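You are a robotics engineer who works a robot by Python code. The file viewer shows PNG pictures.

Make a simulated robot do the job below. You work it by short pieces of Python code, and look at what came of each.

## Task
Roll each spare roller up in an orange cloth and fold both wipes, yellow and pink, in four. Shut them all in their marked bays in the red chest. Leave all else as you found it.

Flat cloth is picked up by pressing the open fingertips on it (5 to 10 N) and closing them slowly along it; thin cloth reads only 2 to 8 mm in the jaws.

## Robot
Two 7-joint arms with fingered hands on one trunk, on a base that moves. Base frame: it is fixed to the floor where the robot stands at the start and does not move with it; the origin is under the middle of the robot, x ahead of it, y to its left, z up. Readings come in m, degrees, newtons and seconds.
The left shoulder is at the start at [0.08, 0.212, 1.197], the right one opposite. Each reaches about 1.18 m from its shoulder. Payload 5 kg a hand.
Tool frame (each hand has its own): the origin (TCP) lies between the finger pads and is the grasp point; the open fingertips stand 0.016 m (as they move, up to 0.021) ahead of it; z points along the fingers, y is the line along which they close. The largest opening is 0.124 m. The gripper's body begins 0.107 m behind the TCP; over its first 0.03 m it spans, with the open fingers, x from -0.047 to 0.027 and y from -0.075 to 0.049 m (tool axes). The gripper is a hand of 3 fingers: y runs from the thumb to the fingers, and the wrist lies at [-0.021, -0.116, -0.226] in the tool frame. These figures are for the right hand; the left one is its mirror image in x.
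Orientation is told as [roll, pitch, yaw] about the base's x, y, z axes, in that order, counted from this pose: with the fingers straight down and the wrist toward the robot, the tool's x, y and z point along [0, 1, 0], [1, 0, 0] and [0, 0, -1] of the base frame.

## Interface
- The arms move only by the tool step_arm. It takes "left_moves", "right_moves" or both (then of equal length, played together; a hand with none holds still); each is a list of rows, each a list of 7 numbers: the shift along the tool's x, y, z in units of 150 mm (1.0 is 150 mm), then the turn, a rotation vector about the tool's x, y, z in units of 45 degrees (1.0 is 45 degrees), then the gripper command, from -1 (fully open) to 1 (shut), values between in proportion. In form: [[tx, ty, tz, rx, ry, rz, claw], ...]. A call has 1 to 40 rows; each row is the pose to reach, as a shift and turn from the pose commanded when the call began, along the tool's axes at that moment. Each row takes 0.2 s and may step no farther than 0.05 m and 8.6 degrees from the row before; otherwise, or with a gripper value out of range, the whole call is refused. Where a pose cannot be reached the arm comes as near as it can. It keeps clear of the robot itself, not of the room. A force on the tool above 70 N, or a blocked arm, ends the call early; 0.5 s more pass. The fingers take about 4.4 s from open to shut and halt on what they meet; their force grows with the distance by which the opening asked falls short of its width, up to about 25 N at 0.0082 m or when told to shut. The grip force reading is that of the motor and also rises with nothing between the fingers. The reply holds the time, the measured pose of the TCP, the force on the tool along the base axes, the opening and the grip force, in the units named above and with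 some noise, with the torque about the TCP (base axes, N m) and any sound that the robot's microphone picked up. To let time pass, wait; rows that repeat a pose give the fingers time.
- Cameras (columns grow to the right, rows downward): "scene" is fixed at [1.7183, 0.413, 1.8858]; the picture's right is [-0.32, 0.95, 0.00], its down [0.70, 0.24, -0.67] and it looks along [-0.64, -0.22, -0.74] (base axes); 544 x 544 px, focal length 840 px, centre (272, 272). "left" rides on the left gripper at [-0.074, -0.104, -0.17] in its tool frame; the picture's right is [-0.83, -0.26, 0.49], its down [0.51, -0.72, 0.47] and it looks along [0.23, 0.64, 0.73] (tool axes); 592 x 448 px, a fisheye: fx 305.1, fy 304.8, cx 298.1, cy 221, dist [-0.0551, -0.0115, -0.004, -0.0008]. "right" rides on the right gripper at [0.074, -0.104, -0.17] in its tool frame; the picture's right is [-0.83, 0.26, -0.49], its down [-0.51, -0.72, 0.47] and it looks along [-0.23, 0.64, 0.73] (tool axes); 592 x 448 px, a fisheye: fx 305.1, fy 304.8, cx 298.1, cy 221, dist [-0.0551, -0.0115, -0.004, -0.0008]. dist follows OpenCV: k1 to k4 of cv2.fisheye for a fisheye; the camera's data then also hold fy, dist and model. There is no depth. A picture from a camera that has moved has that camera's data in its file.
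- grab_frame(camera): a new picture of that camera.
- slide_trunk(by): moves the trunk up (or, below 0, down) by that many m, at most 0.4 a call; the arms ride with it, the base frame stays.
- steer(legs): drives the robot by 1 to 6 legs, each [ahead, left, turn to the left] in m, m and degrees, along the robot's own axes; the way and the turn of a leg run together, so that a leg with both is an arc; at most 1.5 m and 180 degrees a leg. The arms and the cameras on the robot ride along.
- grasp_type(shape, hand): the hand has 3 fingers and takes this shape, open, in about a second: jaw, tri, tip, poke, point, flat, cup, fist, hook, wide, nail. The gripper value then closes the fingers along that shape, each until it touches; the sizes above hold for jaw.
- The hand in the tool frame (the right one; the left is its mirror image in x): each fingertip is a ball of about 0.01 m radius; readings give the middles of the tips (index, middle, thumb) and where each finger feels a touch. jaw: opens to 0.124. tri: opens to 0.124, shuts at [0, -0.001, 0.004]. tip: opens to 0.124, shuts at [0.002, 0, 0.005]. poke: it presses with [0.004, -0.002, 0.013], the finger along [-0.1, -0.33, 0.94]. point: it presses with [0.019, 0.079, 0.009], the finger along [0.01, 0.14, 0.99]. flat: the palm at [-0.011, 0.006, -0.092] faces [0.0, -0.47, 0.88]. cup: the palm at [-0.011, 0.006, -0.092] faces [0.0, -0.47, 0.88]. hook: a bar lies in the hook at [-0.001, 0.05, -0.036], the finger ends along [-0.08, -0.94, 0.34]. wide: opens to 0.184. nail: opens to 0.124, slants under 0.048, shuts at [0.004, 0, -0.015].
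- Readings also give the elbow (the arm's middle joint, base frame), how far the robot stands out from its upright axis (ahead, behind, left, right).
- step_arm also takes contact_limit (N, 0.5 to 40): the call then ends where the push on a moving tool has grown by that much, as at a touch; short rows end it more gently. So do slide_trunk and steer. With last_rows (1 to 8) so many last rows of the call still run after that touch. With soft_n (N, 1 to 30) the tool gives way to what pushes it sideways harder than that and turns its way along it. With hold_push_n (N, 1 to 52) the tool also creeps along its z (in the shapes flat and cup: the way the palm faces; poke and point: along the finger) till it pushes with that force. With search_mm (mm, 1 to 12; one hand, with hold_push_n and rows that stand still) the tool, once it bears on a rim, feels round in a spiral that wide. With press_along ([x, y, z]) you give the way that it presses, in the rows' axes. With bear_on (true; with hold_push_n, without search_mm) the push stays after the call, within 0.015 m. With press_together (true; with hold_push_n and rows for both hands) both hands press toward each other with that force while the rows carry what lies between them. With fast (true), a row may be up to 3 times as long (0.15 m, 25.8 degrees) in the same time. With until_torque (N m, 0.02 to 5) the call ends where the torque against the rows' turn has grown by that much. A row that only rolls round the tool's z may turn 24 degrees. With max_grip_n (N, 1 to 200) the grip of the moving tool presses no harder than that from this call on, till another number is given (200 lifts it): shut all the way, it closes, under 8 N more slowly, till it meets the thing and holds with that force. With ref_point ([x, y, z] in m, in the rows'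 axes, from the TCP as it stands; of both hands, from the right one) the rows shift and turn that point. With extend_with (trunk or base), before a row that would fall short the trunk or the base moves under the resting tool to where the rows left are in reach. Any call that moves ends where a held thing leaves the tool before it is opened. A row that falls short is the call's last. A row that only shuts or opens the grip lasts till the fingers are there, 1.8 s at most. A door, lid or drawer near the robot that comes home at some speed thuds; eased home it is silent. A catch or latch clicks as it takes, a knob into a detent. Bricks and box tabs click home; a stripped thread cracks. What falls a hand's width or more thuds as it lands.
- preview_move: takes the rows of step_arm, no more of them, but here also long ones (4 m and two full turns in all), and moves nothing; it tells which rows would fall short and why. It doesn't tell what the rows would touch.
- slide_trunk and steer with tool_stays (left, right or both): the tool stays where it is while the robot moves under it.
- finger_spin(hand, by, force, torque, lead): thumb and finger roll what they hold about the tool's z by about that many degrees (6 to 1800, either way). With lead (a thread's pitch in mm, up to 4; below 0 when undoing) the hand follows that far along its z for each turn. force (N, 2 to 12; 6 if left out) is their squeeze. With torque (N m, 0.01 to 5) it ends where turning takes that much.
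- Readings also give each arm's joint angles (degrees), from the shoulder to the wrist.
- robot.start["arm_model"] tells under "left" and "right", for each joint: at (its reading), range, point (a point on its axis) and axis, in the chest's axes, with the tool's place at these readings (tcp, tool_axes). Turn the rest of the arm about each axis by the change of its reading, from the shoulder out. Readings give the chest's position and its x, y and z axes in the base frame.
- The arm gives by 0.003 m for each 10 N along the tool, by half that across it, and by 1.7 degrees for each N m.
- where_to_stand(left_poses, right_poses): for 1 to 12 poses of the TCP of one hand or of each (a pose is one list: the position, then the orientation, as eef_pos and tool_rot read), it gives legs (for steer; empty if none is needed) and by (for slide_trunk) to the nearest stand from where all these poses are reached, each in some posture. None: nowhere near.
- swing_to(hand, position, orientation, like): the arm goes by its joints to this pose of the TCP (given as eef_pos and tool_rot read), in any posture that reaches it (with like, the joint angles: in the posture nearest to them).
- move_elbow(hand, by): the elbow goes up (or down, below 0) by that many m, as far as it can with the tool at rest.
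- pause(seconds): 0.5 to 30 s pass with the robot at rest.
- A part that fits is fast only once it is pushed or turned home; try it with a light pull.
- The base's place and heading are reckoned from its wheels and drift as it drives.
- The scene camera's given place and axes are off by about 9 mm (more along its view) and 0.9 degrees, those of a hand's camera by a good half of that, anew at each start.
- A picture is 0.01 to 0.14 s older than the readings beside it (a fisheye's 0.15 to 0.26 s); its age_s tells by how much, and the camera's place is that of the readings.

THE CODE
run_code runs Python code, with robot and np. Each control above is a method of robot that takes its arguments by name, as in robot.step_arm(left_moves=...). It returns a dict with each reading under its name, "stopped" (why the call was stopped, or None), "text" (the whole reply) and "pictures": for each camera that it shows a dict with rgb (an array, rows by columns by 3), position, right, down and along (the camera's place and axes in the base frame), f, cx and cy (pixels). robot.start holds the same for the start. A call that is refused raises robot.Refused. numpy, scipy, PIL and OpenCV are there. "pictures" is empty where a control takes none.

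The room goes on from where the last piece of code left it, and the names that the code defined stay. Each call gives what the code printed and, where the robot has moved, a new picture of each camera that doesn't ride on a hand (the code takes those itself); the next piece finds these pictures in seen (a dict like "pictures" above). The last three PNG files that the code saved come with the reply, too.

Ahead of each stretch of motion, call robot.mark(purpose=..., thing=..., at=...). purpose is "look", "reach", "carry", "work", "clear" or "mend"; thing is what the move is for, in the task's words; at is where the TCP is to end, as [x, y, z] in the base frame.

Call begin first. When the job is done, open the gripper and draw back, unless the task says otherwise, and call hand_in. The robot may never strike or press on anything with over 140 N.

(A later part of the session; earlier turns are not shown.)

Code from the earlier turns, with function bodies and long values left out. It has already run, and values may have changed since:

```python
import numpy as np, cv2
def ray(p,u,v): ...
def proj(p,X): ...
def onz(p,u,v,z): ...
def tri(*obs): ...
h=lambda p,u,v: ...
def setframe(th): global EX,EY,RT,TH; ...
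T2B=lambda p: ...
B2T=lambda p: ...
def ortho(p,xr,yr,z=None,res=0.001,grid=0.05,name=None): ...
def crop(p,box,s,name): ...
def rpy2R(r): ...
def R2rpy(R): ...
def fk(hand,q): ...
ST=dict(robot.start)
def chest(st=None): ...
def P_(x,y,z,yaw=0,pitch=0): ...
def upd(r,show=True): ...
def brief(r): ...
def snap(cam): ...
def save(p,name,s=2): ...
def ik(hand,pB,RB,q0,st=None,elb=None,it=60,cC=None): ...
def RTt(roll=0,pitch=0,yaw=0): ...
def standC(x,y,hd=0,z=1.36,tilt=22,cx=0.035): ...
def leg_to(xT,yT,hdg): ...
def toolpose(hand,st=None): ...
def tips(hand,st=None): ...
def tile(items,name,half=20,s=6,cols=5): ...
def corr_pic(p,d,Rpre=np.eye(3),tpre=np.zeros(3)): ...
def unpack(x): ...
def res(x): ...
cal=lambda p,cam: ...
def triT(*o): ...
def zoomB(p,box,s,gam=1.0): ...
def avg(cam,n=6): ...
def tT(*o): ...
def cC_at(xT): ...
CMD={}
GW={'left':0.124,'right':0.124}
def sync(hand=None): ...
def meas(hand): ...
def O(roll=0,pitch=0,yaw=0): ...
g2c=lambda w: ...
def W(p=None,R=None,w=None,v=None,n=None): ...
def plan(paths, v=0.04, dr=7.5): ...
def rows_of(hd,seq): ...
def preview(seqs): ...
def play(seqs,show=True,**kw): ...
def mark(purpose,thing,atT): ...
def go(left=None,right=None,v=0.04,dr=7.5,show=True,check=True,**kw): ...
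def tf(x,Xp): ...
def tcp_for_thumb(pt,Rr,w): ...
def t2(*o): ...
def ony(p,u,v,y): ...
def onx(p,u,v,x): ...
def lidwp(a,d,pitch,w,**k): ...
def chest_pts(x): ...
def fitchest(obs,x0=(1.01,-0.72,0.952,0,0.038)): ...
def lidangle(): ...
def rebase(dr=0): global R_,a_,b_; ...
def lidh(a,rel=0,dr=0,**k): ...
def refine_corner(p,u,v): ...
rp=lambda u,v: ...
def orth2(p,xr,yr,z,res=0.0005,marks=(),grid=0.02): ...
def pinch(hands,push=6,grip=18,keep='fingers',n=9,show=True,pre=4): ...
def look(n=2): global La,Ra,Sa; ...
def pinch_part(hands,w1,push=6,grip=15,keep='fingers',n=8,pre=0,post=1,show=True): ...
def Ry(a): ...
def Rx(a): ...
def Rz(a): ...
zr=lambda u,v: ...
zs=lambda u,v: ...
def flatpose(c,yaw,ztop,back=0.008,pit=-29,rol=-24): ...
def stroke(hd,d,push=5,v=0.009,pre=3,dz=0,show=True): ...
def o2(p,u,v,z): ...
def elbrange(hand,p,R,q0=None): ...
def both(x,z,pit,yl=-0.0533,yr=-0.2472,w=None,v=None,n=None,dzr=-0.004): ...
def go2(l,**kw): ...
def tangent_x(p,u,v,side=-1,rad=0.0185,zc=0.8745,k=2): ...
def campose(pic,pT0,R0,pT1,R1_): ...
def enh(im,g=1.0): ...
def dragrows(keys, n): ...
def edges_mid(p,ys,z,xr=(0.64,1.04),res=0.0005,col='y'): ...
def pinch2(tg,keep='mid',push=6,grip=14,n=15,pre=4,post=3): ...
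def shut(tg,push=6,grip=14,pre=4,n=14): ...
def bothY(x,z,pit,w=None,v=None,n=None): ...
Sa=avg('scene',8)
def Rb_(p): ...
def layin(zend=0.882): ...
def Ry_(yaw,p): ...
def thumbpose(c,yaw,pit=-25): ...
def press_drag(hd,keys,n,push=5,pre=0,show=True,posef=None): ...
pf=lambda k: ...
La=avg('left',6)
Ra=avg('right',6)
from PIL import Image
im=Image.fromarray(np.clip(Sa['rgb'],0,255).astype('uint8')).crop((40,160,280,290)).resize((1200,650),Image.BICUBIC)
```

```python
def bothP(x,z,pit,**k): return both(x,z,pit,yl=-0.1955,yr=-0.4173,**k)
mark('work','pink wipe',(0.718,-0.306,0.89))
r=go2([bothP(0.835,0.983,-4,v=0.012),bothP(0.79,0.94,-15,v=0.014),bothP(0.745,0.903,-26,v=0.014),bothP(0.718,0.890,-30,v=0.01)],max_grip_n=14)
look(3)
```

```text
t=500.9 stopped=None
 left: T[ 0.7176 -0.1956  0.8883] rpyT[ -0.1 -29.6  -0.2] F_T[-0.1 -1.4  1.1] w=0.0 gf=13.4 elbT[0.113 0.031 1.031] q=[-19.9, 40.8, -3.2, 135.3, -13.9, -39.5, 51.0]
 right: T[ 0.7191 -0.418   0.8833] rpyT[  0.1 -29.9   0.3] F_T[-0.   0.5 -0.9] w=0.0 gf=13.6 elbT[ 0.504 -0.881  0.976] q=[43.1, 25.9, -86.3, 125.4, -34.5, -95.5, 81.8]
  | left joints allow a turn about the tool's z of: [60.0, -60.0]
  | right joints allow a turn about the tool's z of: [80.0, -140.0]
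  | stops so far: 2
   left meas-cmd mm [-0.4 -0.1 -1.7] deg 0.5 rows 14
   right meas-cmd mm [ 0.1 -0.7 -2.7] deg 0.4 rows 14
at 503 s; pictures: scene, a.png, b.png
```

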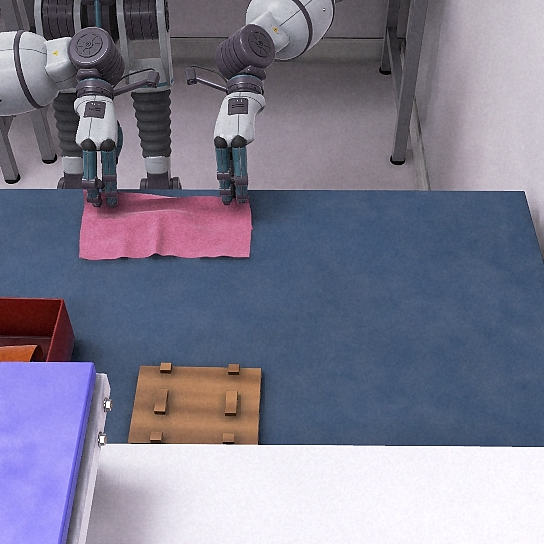

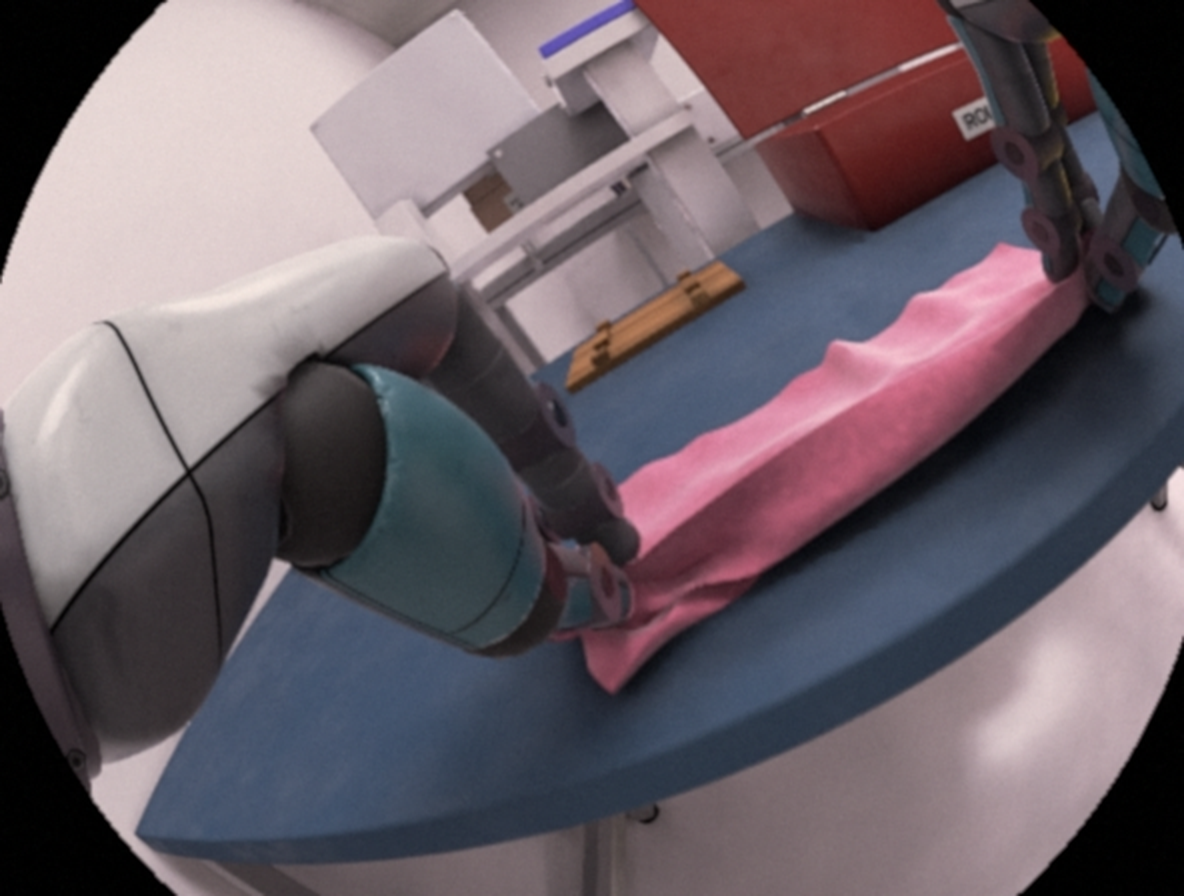

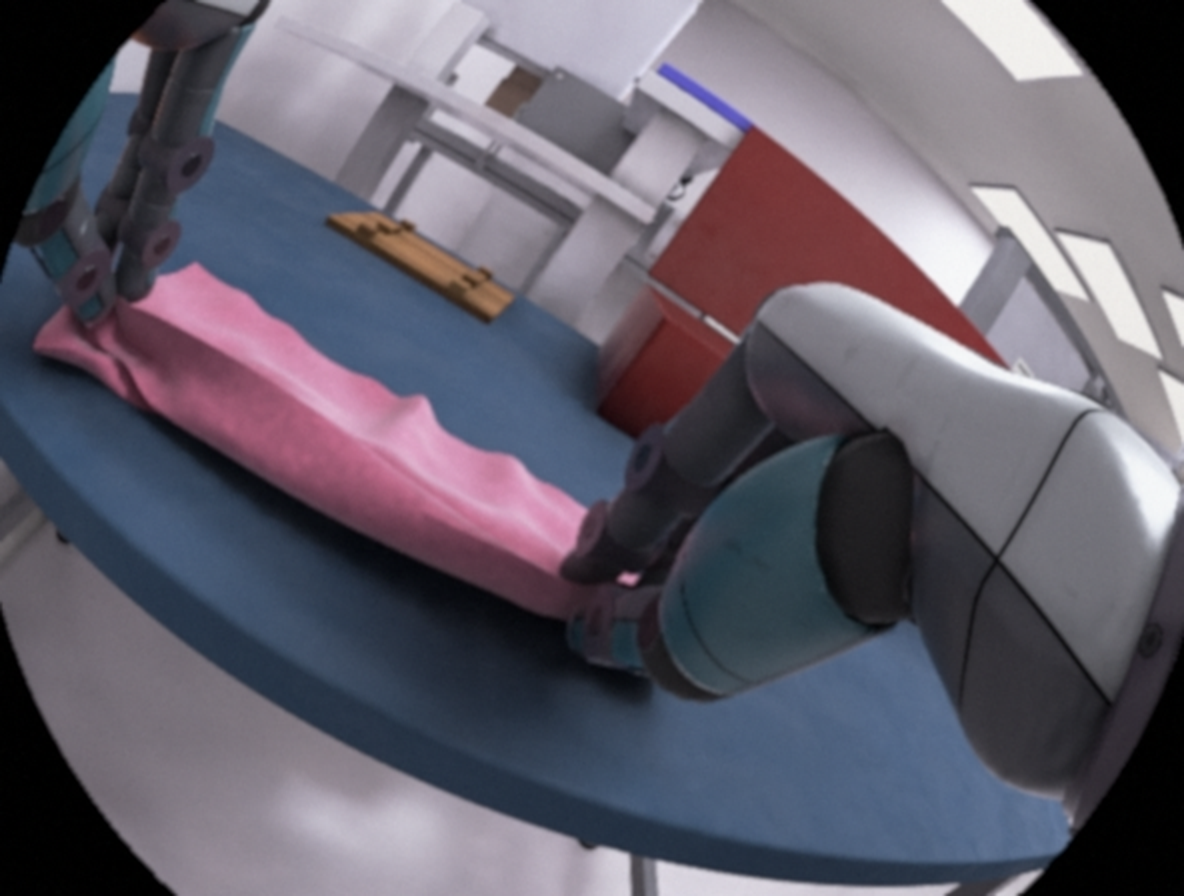

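```python
GW['left']=GW['right']=0.004
mark('clear','pink wipe',(0.70,-0.306,0.945))
r=go2([bothP(0.713,0.893,-30,w=0.022,n=4),bothP(0.694,0.903,-24,w=0.028,v=0.012),bothP(0.70,0.945,-4,w=0.04,v=0.02)])
look(3)
Image.fromarray(enh(orth2(Sa,(0.64,0.90),(-0.50,-0.11),0.858,res=0.0004))).save('c.png')
```

```text
t=506.2 stopped=None
 left: T[ 0.7003 -0.1949  0.9437] rpyT[-0.  -3.7 -0.1] F_T[-0.1 -0.1  0.7] w=0.0405 gf=0.1 elbT[0.249 0.125 1.104] q=[-1.8, 58.7, -7.7, 141.7, 23.5, -72.1, 48.6]
 right: T[ 0.7014 -0.4176  0.9385] rpyT[-0.  -3.9  0.1] F_T[-0.1 -0.2  0. ] w=0.039 gf=0.0 elbT[ 0.535 -0.844  0.981] q=[45.5, 20.9, -69.5, 131.1, 0.1, -108.8, 70.8]
  | left joints allow a turn about the tool's z of: [250.0, -50.0]
  | right joints allow a turn about the tool's z of: [10.0, -280.0]
  | stops so far: 2
   left meas-cmd mm [ 0.3  0.6 -1.3] deg 0.3 rows 9
   right meas-cmd mm [ 0.4 -0.3 -2.5] deg 0.1 rows 9
at 506 s; pictures: scene, a.png, b.png, c.png
```

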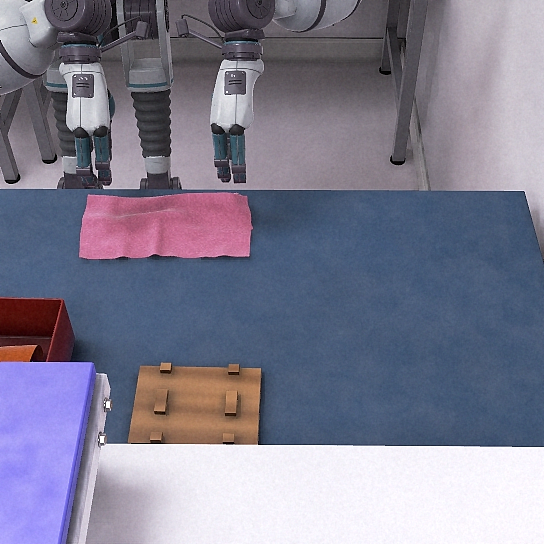

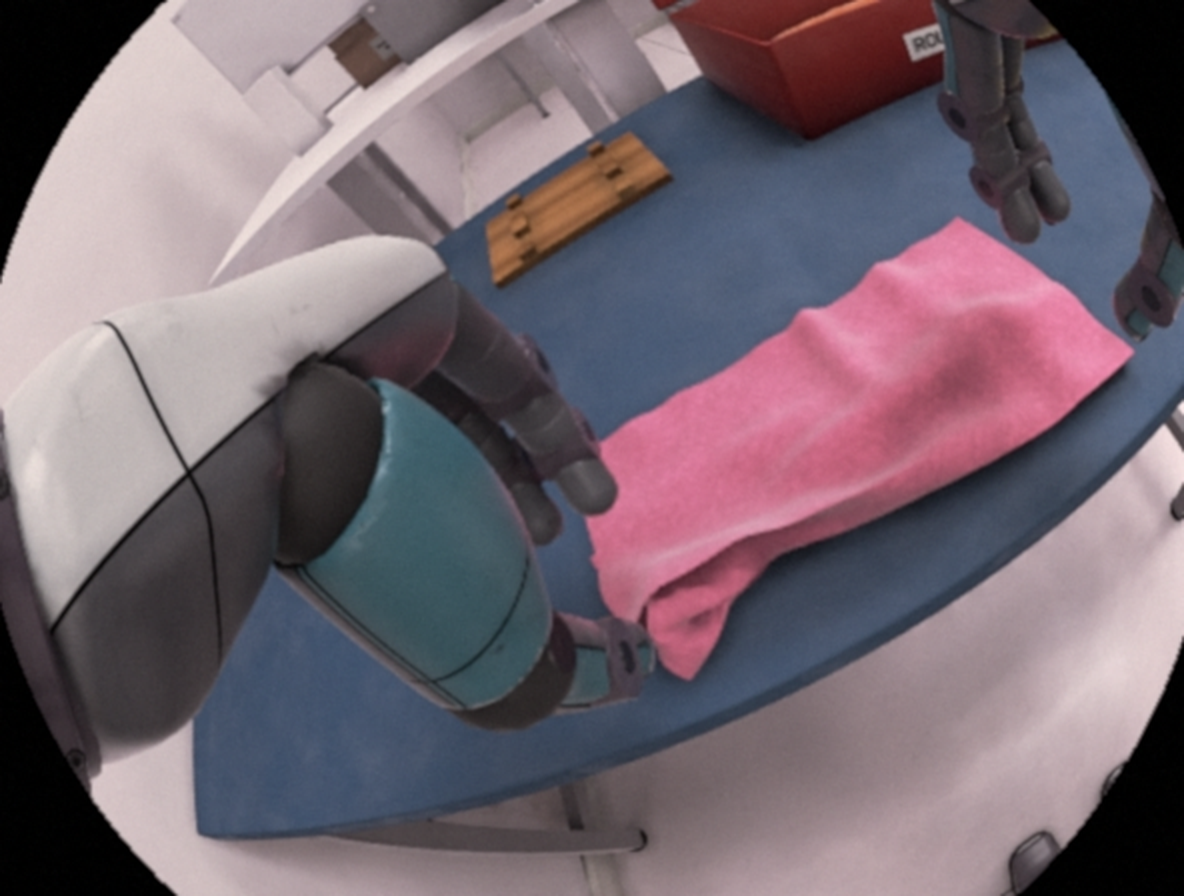

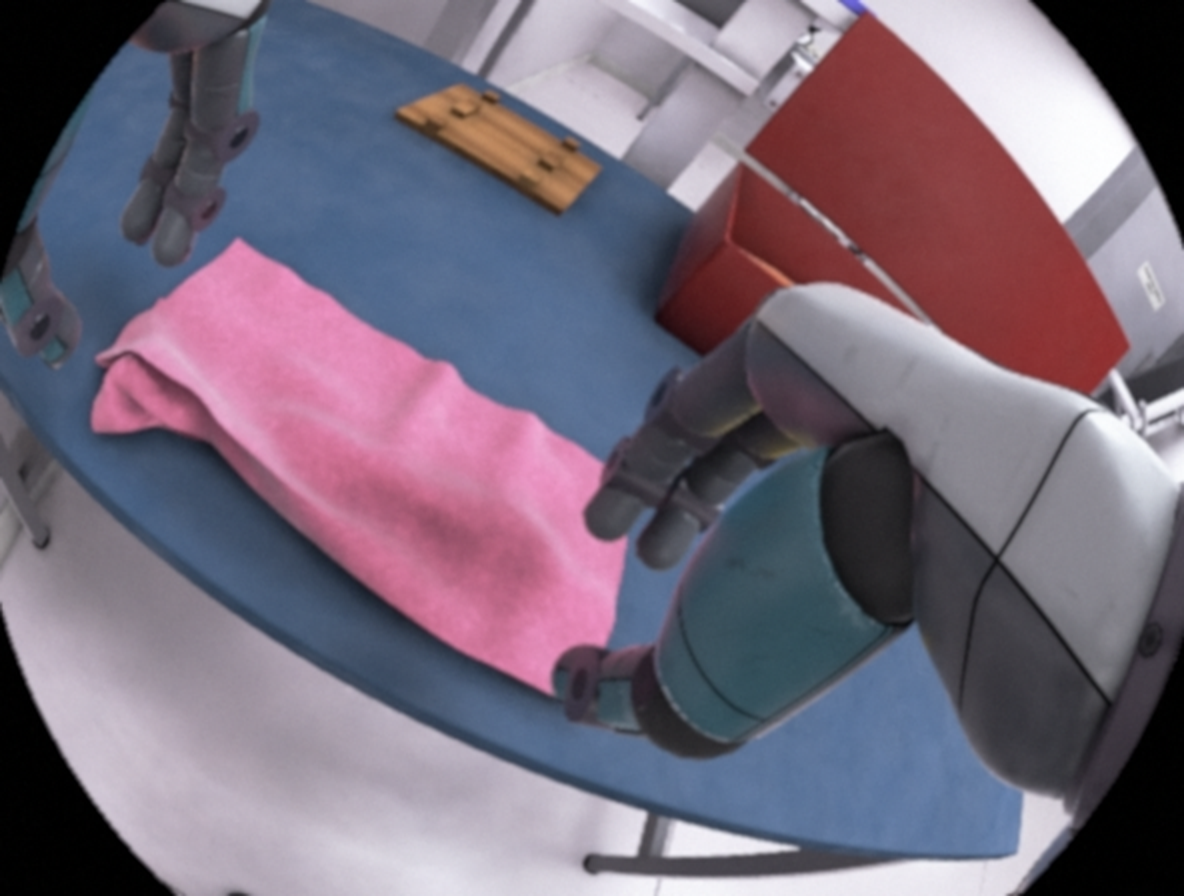

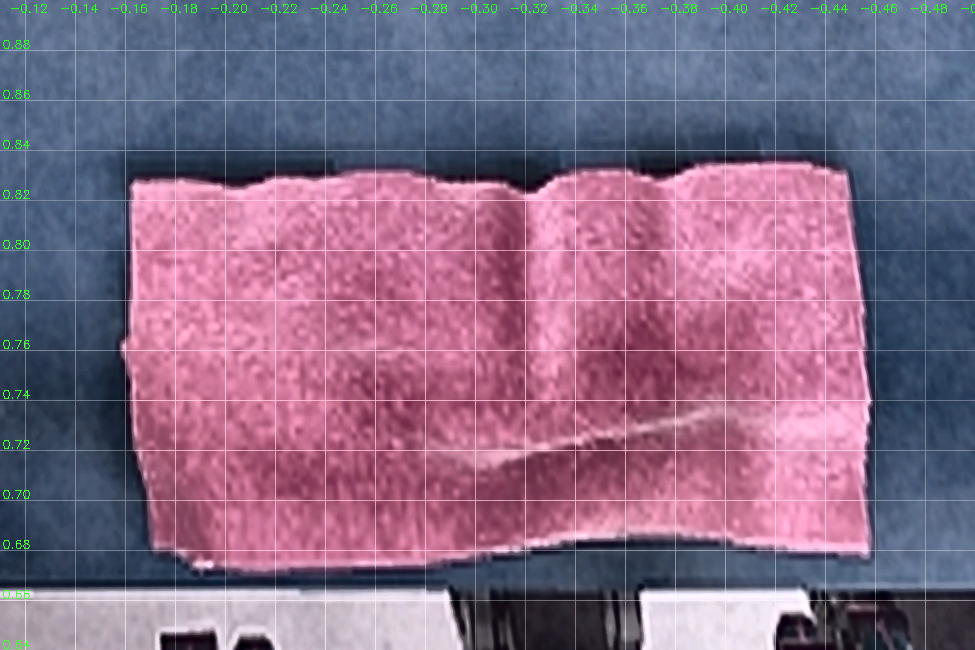

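```python
La=avg('left',8);Ra=avg('right',8);Sa=avg('scene',10)
Image.fromarray(enh(zoomB(La,(270,90,592,360),4))).save('a.png')
Image.fromarray(enh(zoomB(Ra,(30,100,340,370),4))).save('b.png')
Image.fromarray(enh(zoomB(Sa,(65,180,265,275),6))).save('c.png')
```

```text
at 506 s; pictures: a.png, b.png, c.png
```

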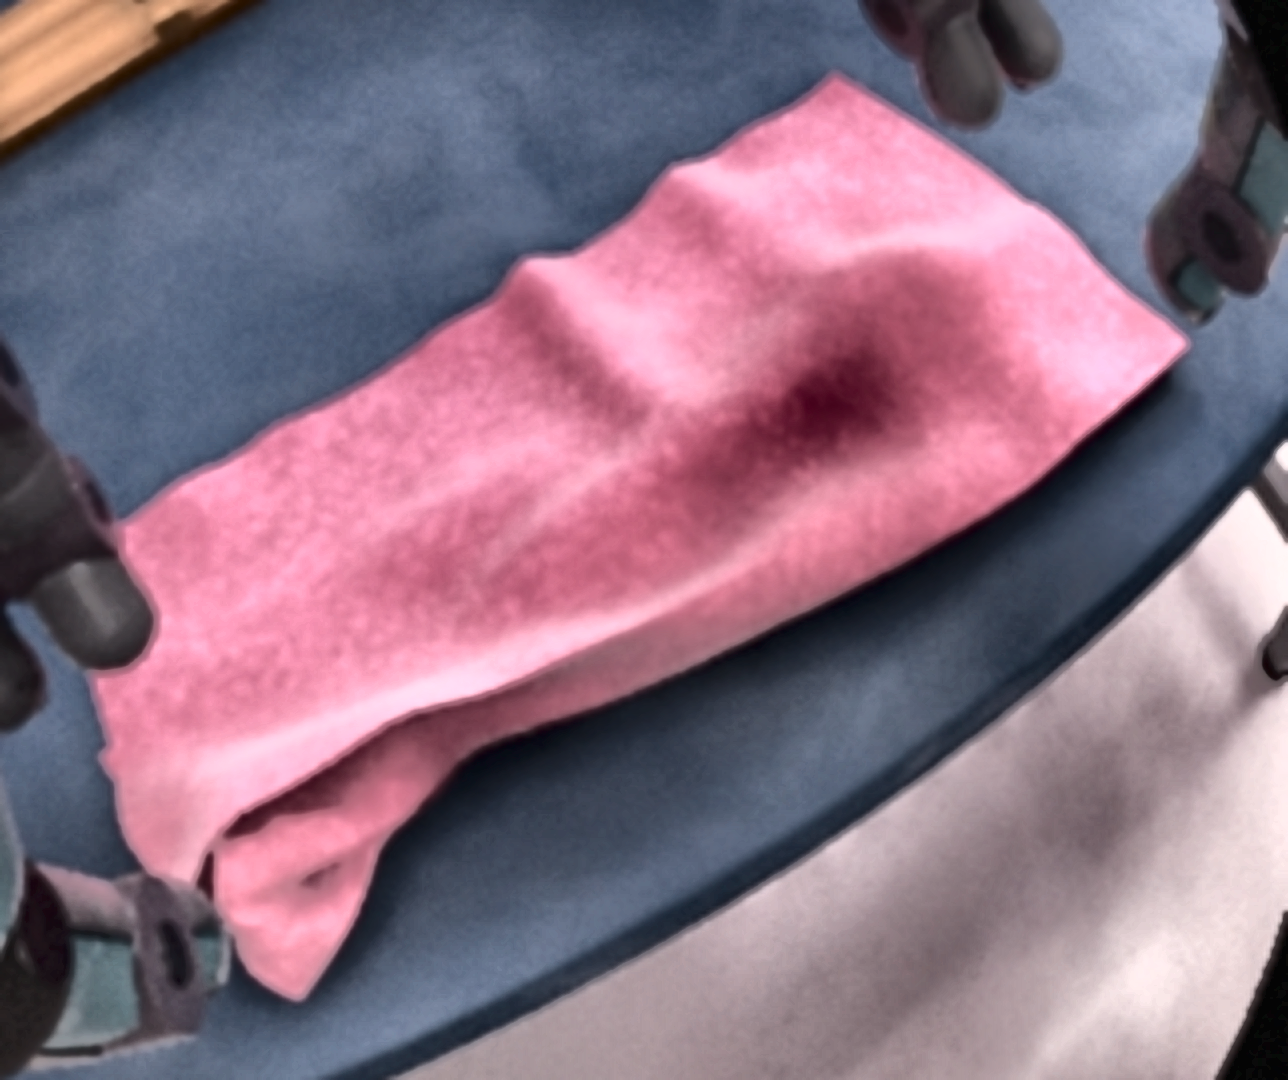

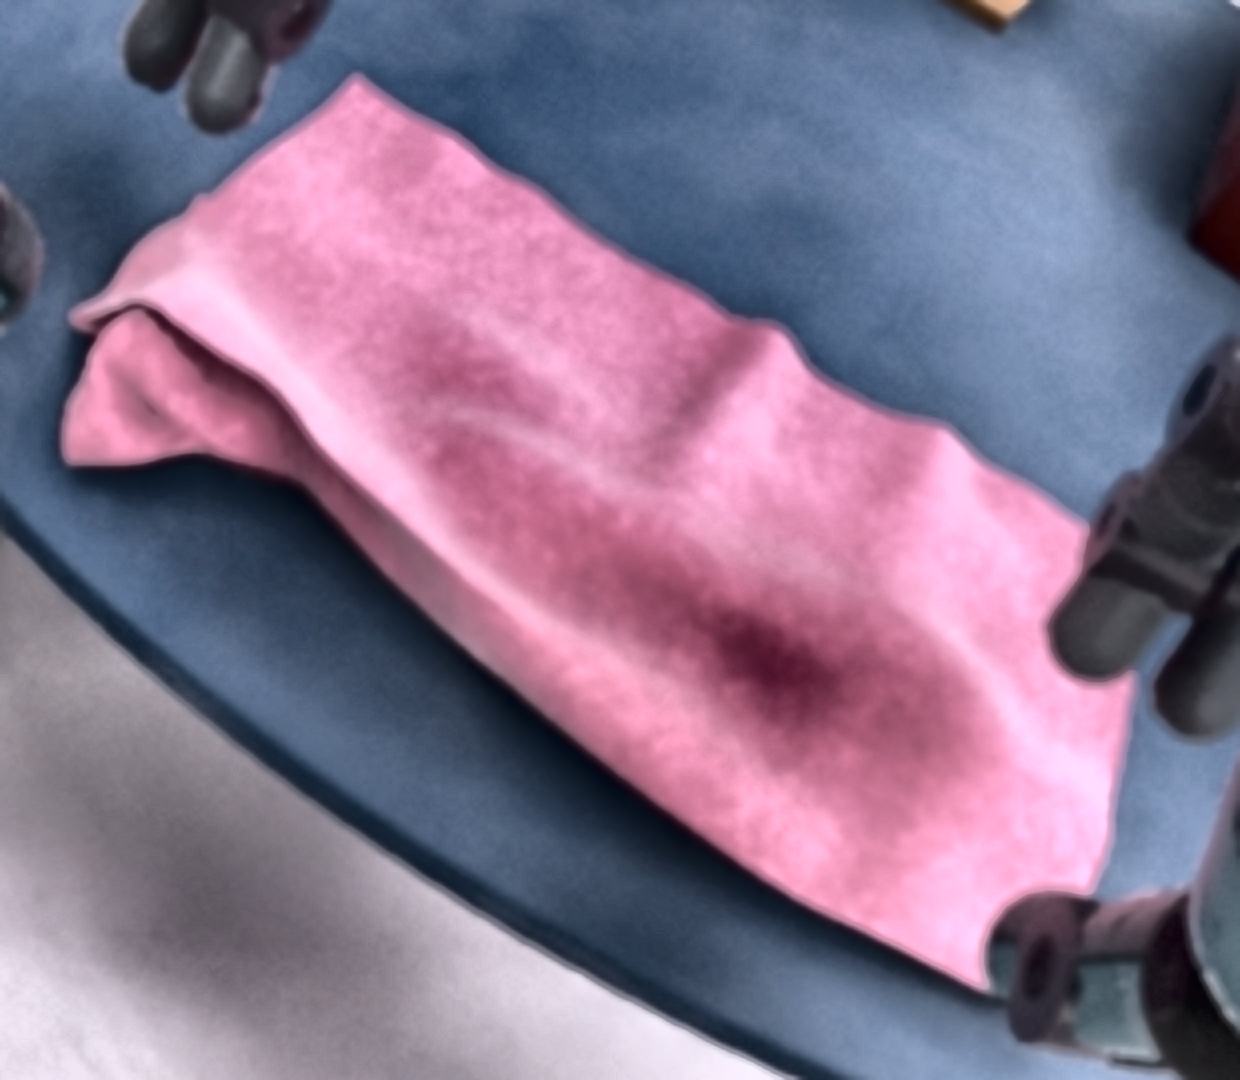

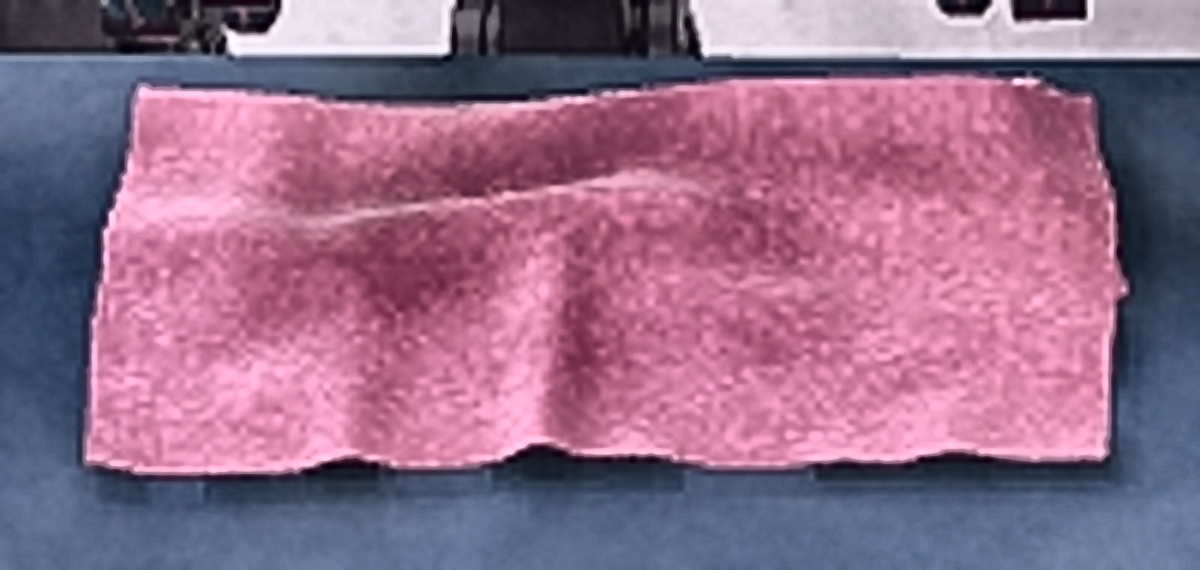

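```python
from scipy.ndimage import gaussian_filter as gf_
La=avg('left',20);Ra=avg('right',20)
xr=(0.66,0.86);yr=(-0.48,-0.14);res=0.0008
def hp(p,z,dx=0):
    im=ortho(p,(xr[0]+dx,xr[1]+dx),yr,z=z,res=res,grid=0).astype(float)[:249,:424];g=im[...,1]+im[...,0]*0.5
    h=gf_(g,0.8)-gf_(g,4);return h/np.sqrt(gf_(h*h,6)+0.3)
zs=np.arange(0.846,0.90,0.001)
best=None
A=[hp(La,z) for z in zs]
for dx in np.arange(-0.006,0.0061,0.001):
    C=np.array([gf_(a*hp(Ra,z,dx),7) for a,z in zip(A,zs)])
    s=C.max(0)[50:190,60:360].mean();print(round(dx,4),round(s,3))
    if best is None or s>best[0]:best=(s,dx,C)
C=best[2];Z=zs[C.argmax(0)]
v=cv2.applyColorMap(((Z-0.846)/0.054*255).astype('uint8'),cv2.COLORMAP_JET)[...,::-1]
v=cv2.resize(v,None,fx=2.5,fy=2.5,interpolation=cv2.INTER_NEAREST);Image.fromarray(v).save('c.png')
for y in(-0.2,-0.25,-0.3,-0.36,-0.41):
    print(y,[(round(x,2),round(Z[int((xr[1]-x)/res),int((yr[1]-y)/res)],3)) for x in np.arange(0.70,0.835,0.01)])
Image.fromarray(enh(orth2(La,(0.66,0.88),(-0.48,-0.13),0.858,res=0.0004))).save('a.png')
Image.fromarray(enh(orth2(Ra,(0.66,0.88),(-0.48,-0.13),0.853,res=0.0004))).save('b.png')
```

```text
-0.006 0.365
-0.005 0.518
-0.004 0.659
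-0.003 0.713
-0.002 0.651
-0.001 0.508
0.0 0.367
0.001 0.282
0.002 0.246
0.003 0.234
0.004 0.231
0.005 0.228
0.006 0.217
-0.2 [(np.float64(0.7), np.float64(0.847)), (np.float64(0.71), np.float64(0.846)), (np.float64(0.72), np.float64(0.865)), (np.float64(0.73), np.float64(0.848)), (np.float64(0.74), np.float64(0.846)), (np.float64(0.75), np.float64(0.846)), (np.float64(0.76), np.float64(0.899)), (np.float64(0.77), np.float64(0.896)), (np.float64(0.78), np.float64(0.894)), (np.float64(0.79), np.float64(0.893)), (np.float64(0.8), np.float64(0.887)), (np.float64(0.81), np.float64(0.878)), (np.float64(0.82), np.float64(0.867)), (np.float64(0.83), np.float64(0.857))]
-0.25 [(np.float64(0.7), np.float64(0.876)), (np.float64(0.71), np.float64(0.877)), (np.float64(0.72), np.float64(0.868)), (np.float64(0.73), np.float64(0.855)), (np.float64(0.74), np.float64(0.851)), (np.float64(0.75), np.float64(0.848)), (np.float64(0.76), np.float64(0.846)), (np.float64(0.77), np.float64(0.846)), (np.float64(0.78), np.float64(0.846)), (np.float64(0.79), np.float64(0.898)), (np.float64(0.8), np.float64(0.886)), (np.float64(0.81), np.float64(0.876)), (np.float64(0.82), np.float64(0.865)), (np.float64(0.83), np.float64(0.856))]
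-0.3 [(np.float64(0.7), np.float64(0.851)), (np.float64(0.71), np.float64(0.868)), (np.float64(0.72), np.float64(0.855)), (np.float64(0.73), np.float64(0.896)), (np.float64(0.74), np.float64(0.886)), (np.float64(0.75), np.float64(0.865)), (np.float64(0.76), np.float64(0.858)), (np.float64(0.77), np.float64(0.855)), (np.float64(0.78), np.float64(0.853)), (np.float64(0.79), np.float64(0.897)), (np.float64(0.8), np.float64(0.886)), (np.float64(0.81), np.float64(0.876)), (np.float64(0.82), np.float64(0.866)), (np.float64(0.83), np.float64(0.856))]
-0.36 [(np.float64(0.7), np.float64(0.846)), (np.float64(0.71), np.float64(0.862)), (np.float64(0.72), np.float64(0.857)), (np.float64(0.73), np.float64(0.857)), (np.float64(0.74), np.float64(0.864)), (np.float64(0.75), np.float64(0.866)), (np.float64(0.76), np.float64(0.863)), (np.float64(0.77), np.float64(0.858)), (np.float64(0.78), np.float64(0.855)), (np.float64(0.79), np.float64(0.854)), (np.float64(0.8), np.float64(0.852)), (np.float64(0.81), np.float64(0.851)), (np.float64(0.82), np.float64(0.863)), (np.float64(0.83), np.float64(0.854))]
-0.41 [(np.float64(0.7), np.float64(0.846)), (np.float64(0.71), np.float64(0.859)), (np.float64(0.72), np.float64(0.857)), (np.float64(0.73), np.float64(0.856)), (np.float64(0.74), np.float64(0.859)), (np.float64(0.75), np.float64(0.864)), (np.float64(0.76), np.float64(0.864)), (np.float64(0.77), np.float64(0.859)), (np.float64(0.78), np.float64(0.852)), (np.float64(0.79), np.float64(0.899)), (np.float64(0.8), np.float64(0.887)), (np.float64(0.81), np.float64(0.879)), (np.float64(0.82), np.float64(0.869)), (np.float64(0.83), np.float64(0.86))]
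at 506 s; pictures: c.png, a.png, b.png
```

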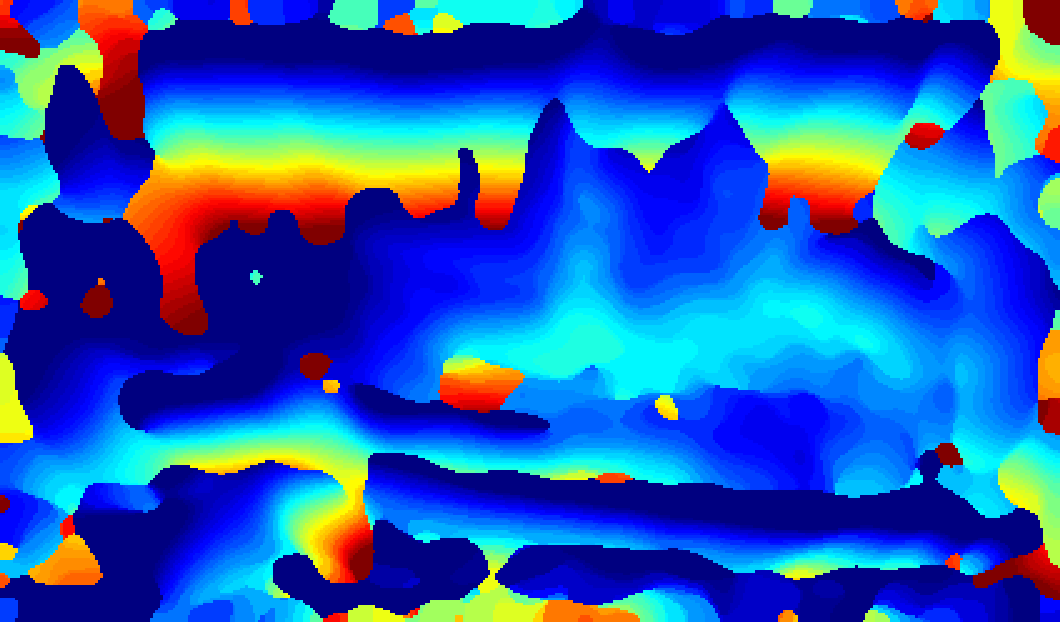

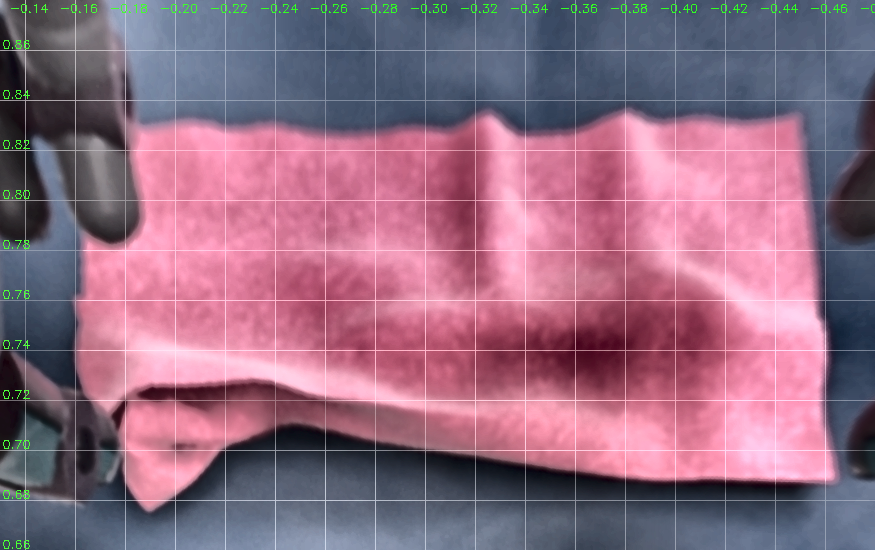

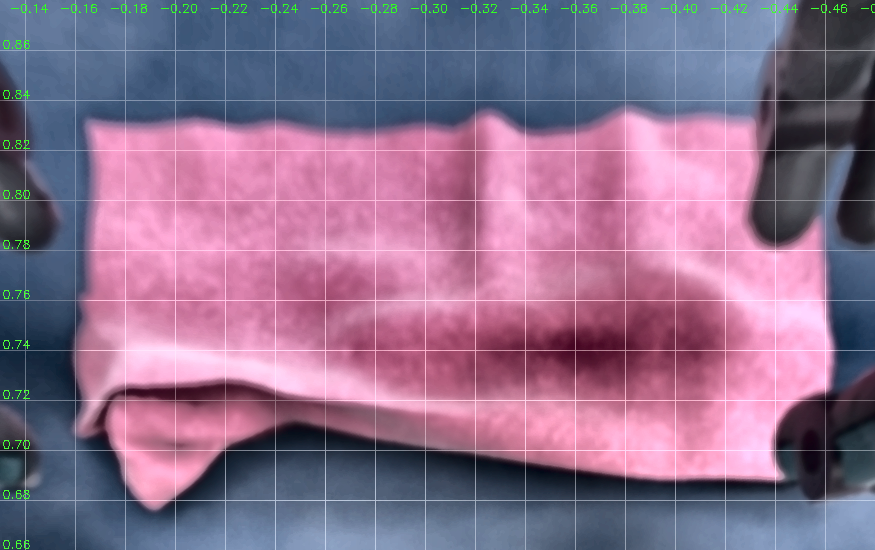

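```python
for hd in('left','right'):
    p,Rr=meas(hd);t=tips(hd)
    print(hd,[np.round(Rr.T@(B2T(np.array(a))-p),4) for a in (t.values() if isinstance(t,dict) else t)])
YL,YR=-0.192,-0.425
def bothQ(x,z,pit,sp=0,**k): return both(x,z,pit,yl=YL+sp,yr=YR-sp,**k)
l=[bothQ(0.76,0.925,0),bothQ(0.802,0.88,0.3),bothQ(0.81,0.95,-5),bothQ(0.90,1.135,-25),bothQ(0.87,1.10,-22),bothQ(0.72,0.967,-15),bothQ(0.84,0.88,0)]
s=plan({'left':[a for a,b in l],'right':[b for a,b in l]},0.049,8);print(len(s['left']));print(preview(s))
```

```text
left [array([-0.0092,  0.0293,  0.0048]), array([0.0161, 0.0289, 0.0048]), array([-0.    , -0.0311,  0.0032])]
right [array([0.0096, 0.0301, 0.0047]), array([-0.0154,  0.0299,  0.0049]), array([-0.    , -0.0298,  0.003 ])]
24
every row is in reach
left fingertips at the last pose, as now bent (base frame): [[0.89, 0.059, 0.873], [0.883, 0.083, 0.873], [0.83, 0.05, 0.875]]
right fingertips at the last pose, as now bent (base frame): [[0.954, -0.147, 0.868], [0.962, -0.171, 0.868], [0.9, -0.173, 0.87]]
at 506 s; pictures: scene
```

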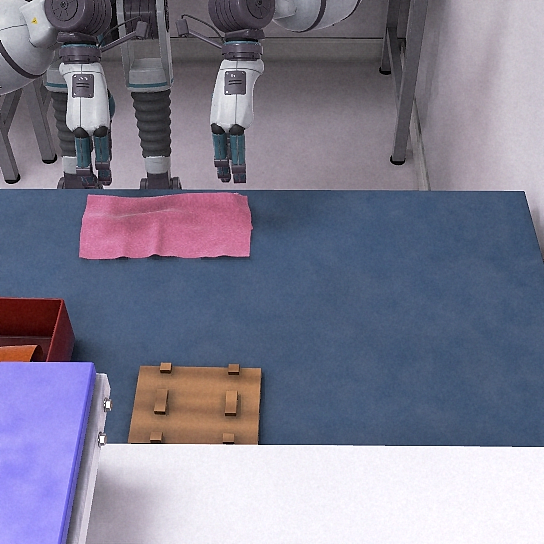

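```python
mark('mend','pink wipe',(0.802,-0.308,0.872))
PL=np.array((0.8005,YL,0.876));PR=np.array((0.8035,YR,0.8715));Rv=O(0,0,0)
r=go(left=[W((0.765,YL,0.925),O(0,-1,0),w=0.034,v=0.025),W(PL+[-0.002,0,0.012],Rv,w=0.034,v=0.02),W(PL,Rv,v=0.008)],right=[W((0.767,YR,0.921),O(0,-1,0),w=0.034,v=0.025),W(PR+[-0.002,0,0.012],Rv,w=0.034,v=0.02),W(PR,Rv,v=0.008)])
T0={hd:np.array(ST[hd+'_torque']) if hd+'_torque' in ST else None for hd in('left','right')}
print([k for k in ST])
r=play({'left':[(PL,Rv,0.034)]*5,'right':[(PR,Rv,0.034)]*5},True,hold_push_n=6)
print(r['text'])
look(2)
```

```text
t=508.1 stopped=None
 left: T[ 0.8011 -0.1924  0.8738] rpyT[-0.   0.2 -0. ] F_T[ 0.  -0.2  0.9] w=0.0342 gf=0.0 elbT[0.325 0.079 1.044] q=[15.0, 50.2, -19.6, 123.8, 25.8, -71.3, 39.9]
 right: T[ 0.8041 -0.4254  0.8685] rpyT[-0.1 -0.1  0.1] F_T[ 0.4  0.2 -0.1] w=0.0336 gf=0.1 elbT[ 0.546 -0.853  0.992] q=[47.1, 21.9, -65.2, 115.1, 7.0, -94.2, 67.2]
  | left joints allow a turn about the tool's z of: [230.0, -70.0]
  | right joints allow a turn about the tool's z of: [30.0, -250.0]
  | stops so far: 2
   left meas-cmd mm [ 0.6 -0.4 -2.2] deg 0.2 rows 7
   right meas-cmd mm [ 0.6 -0.4 -3. ] deg 0.2 rows 7
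['stopped', 'text', 't', 'left_eef_pos', 'left_tool_rot', 'left_ft_force', 'left_wrist_torque', 'left_grip_width', 'left_gripper_force', 'left_shape', 'left_fingertips', 'left_joint angles', 'left_elbow', 'right_eef_pos', 'right_tool_rot', 'right_ft_force', 'right_wrist_torque', 'right_grip_width', 'right_gripper_force', 'right_shape', 'right_fingertips', 'right_joint angles', 'right_elbow', 'trunk travel left (down, up)', 'robot x, y, heading', 'stands out', 'chest position', 'chest axes', 'pictures', 'arm_model', 'the left forearm leant on something, up to 22 N', 'stops so far', "right joints allow a turn about the tool's z of", 'right_touch', 'stopped in row 9 (right hand)', 'left_mean force', 'right_mean force', 'stopped in row 2 (right hand)', 'stopped in row 6 (right hand)', 'stopped in row 5 (right hand)', "left joints allow a turn about the tool's z of", 'left_touch', 'stopped in row 5 (left hand)', 'stopped in row 4 (left hand)', 'stopped in row 8 (right hand)', 'stopped in row 7 (right hand)', 'stopped in row 3 (left hand)', 'the left forearm leant on something, up to 47 N', 'stopped in row 12 (left hand)', 'the left forearm leant on something, up to 5 N', 'the left forearm leant on something, up to 6 N', 'stopped in row 12 (right hand)', 'stopped in row 7 (left hand)']
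t=509.6 stopped=None
 left: T[ 0.8006 -0.1922  0.8688] rpyT[-0.   0.3 -0. ] F_T[ 0.2 -0.4  5.7] w=0.0351 gf=0.0 elbT[0.323 0.078 1.042] q=[14.8, 50.0, -19.8, 123.3, 25.5, -70.9, 39.7]
 right: T[ 0.804  -0.425   0.8656] rpyT[-0.1 -0.1  0.1] F_T[ 1.1 -0.3  8. ] w=0.0333 gf=0.1 elbT[ 0.545 -0.853  0.991] q=[46.9, 21.8, -65.2, 114.8, 6.7, -93.8, 67.2]
  | left_mean force: [0.16, -0.29, 3.3]
  | right_mean force: [0.59, 0.17, 4.87]
  | left joints allow a turn about the tool's z of: [230.0, -70.0]
  | right joints allow a turn about the tool's z of: [30.0, -250.0]
  | stops so far: 2
   left meas-cmd mm [0. 0. 0.] deg 0.0 rows 5
   right meas-cmd mm [0. 0. 0.] deg 0.0 rows 5
t: 509.6
left_eef_pos: [0.822, 0.0474, 0.8688]
left_tool_rot: [0.0, 0.3, 16.8]
left_ft_force: [0.3, -0.3, 5.7]
left_mean force: [0.16, -0.29, 3.3]
left_wrist_torque: [0.04, 0.2, 0.05]
left_grip_width: 0.0351
left_gripper_force: 0.0
left_shape: jaw
left_fingertips: [[-0.0092, 0.0254, 0.0048], [0.0165, 0.0271, 0.0053], [0.0001, -0.0273, 0.0036]]
left_joint angles: [14.8, 50.0, -19.8, 123.3, 25.5, -70.9, 39.7]
left_elbow: [0.287, 0.1681, 1.0419]
right_eef_pos: [0.8925, -0.1745, 0.8656]
right_tool_rot: [-0.1, -0.1, 16.9]
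right_ft_force: [1.1, 0.0, 8.0]
right_mean force: [0.59, 0.17, 4.87]
right_wrist_torque: [-0.11, 0.01, 0.01]
right_grip_width: 0.0333
right_gripper_force: 0.1
right_shape: jaw
right_fingertips: [[0.0087, 0.0264, 0.0055], [-0.0155, 0.0258, 0.0047], [-0.0002, -0.0273, 0.004]]
right_joint angles: [46.9, 21.8, -65.2, 114.8, 6.7, -93.8, 67.2]
right_elbow: [0.768, -0.659, 0.991]
left joints allow a turn about the tool's z of: [230.0, -70.0]
right joints allow a turn about the tool's z of: [30.0, -250.0]
trunk travel left (down, up): [-0.54, 0.023]
robot x, y, heading: [0.3822, -0.3978, 16.7]
stands out: [0.63, 0.26, 0.66, 0.44]
chest position: [0.3853, -0.3986, 1.3616]
chest axes: [[0.9363, 0.2803, -0.2117], [-0.2867, 0.958, 0.0003], [0.2029, 0.0605, 0.9773]]
stops so far: 2
at 510 s; pictures: scene, a.png, b.png
```

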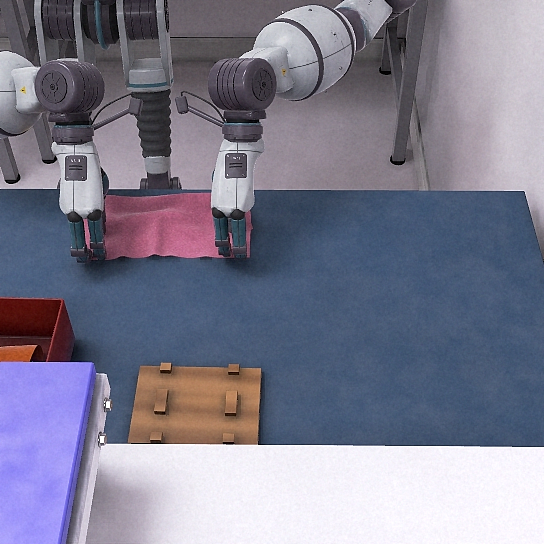

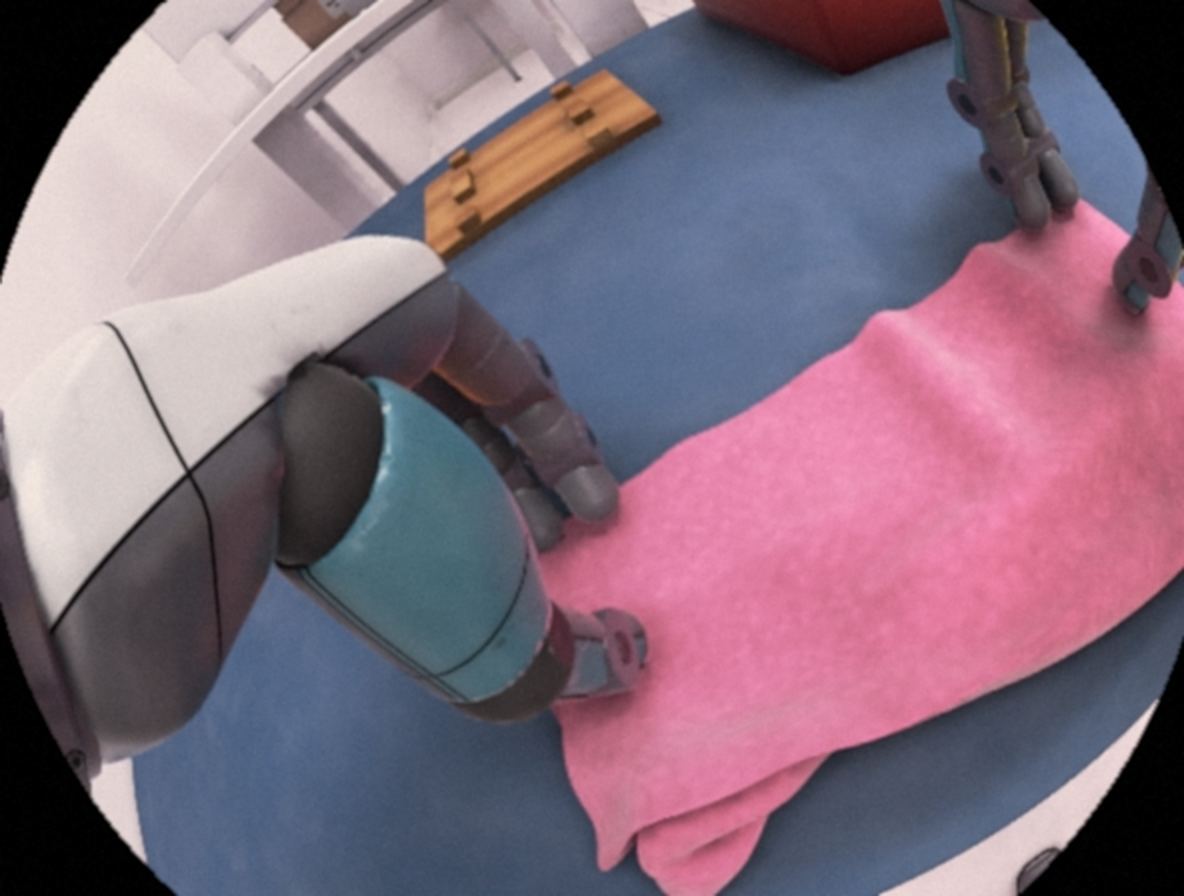

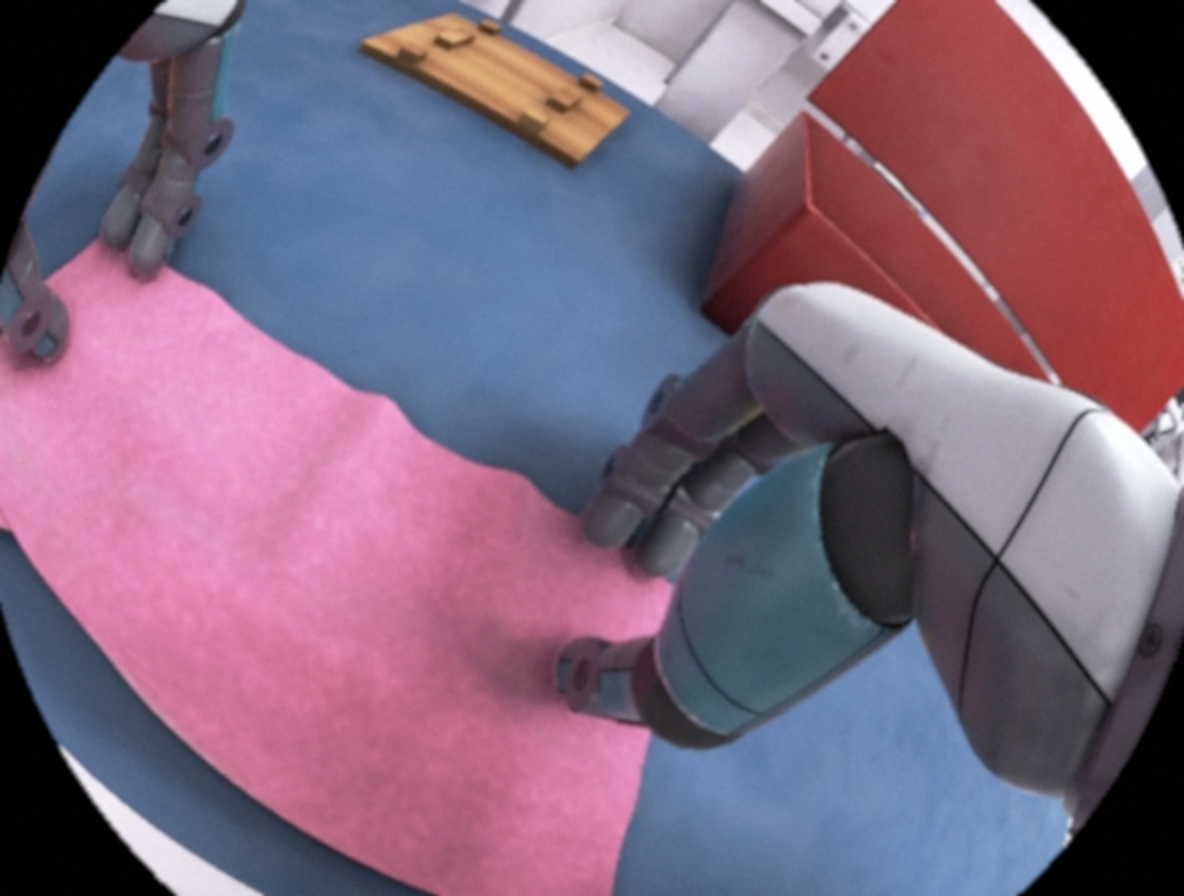

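```python
sync()
r=shut({'left':(CMD['left'][0],O(0,0.7,0)),'right':(CMD['right'][0],O(0,0.3,0))},push=6,grip=14,pre=2,n=10)
print(ST['left_wrist_torque'],ST['right_wrist_torque'])
look(3)
```

```text
t=514.2 stopped=None
 left: T[ 0.8002 -0.1923  0.8683] rpyT[ 0.   0.8 -0. ] F_T[-1.1 -1.5  6.8] w=0.0 gf=14.2 elbT[0.325 0.077 1.042] q=[15.2, 49.9, -19.9, 123.1, 26.0, -71.3, 39.5]
 right: T[ 0.8037 -0.4251  0.8657] rpyT[-0.1  0.3  0.1] F_T[0.9 0.1 5.1] w=0.0 gf=14.1 elbT[ 0.545 -0.853  0.99 ] q=[46.9, 21.8, -65.0, 114.7, 7.2, -93.9, 66.9]
  | left_mean force: [-0.36, -1.02, 5.72]
  | right_mean force: [0.3, 0.44, 5.82]
  | left joints allow a turn about the tool's z of: [230.0, -70.0]
  | right joints allow a turn about the tool's z of: [30.0, -250.0]
  | stops so far: 2
   left meas-cmd mm [0. 0. 0.] deg 0.0 rows 12
   right meas-cmd mm [0. 0. 0.] deg 0.0 rows 12
[0.0, 0.19, 0.05] [-0.02, 0.12, 0.0]
at 514 s; pictures: scene, a.png, b.png
```

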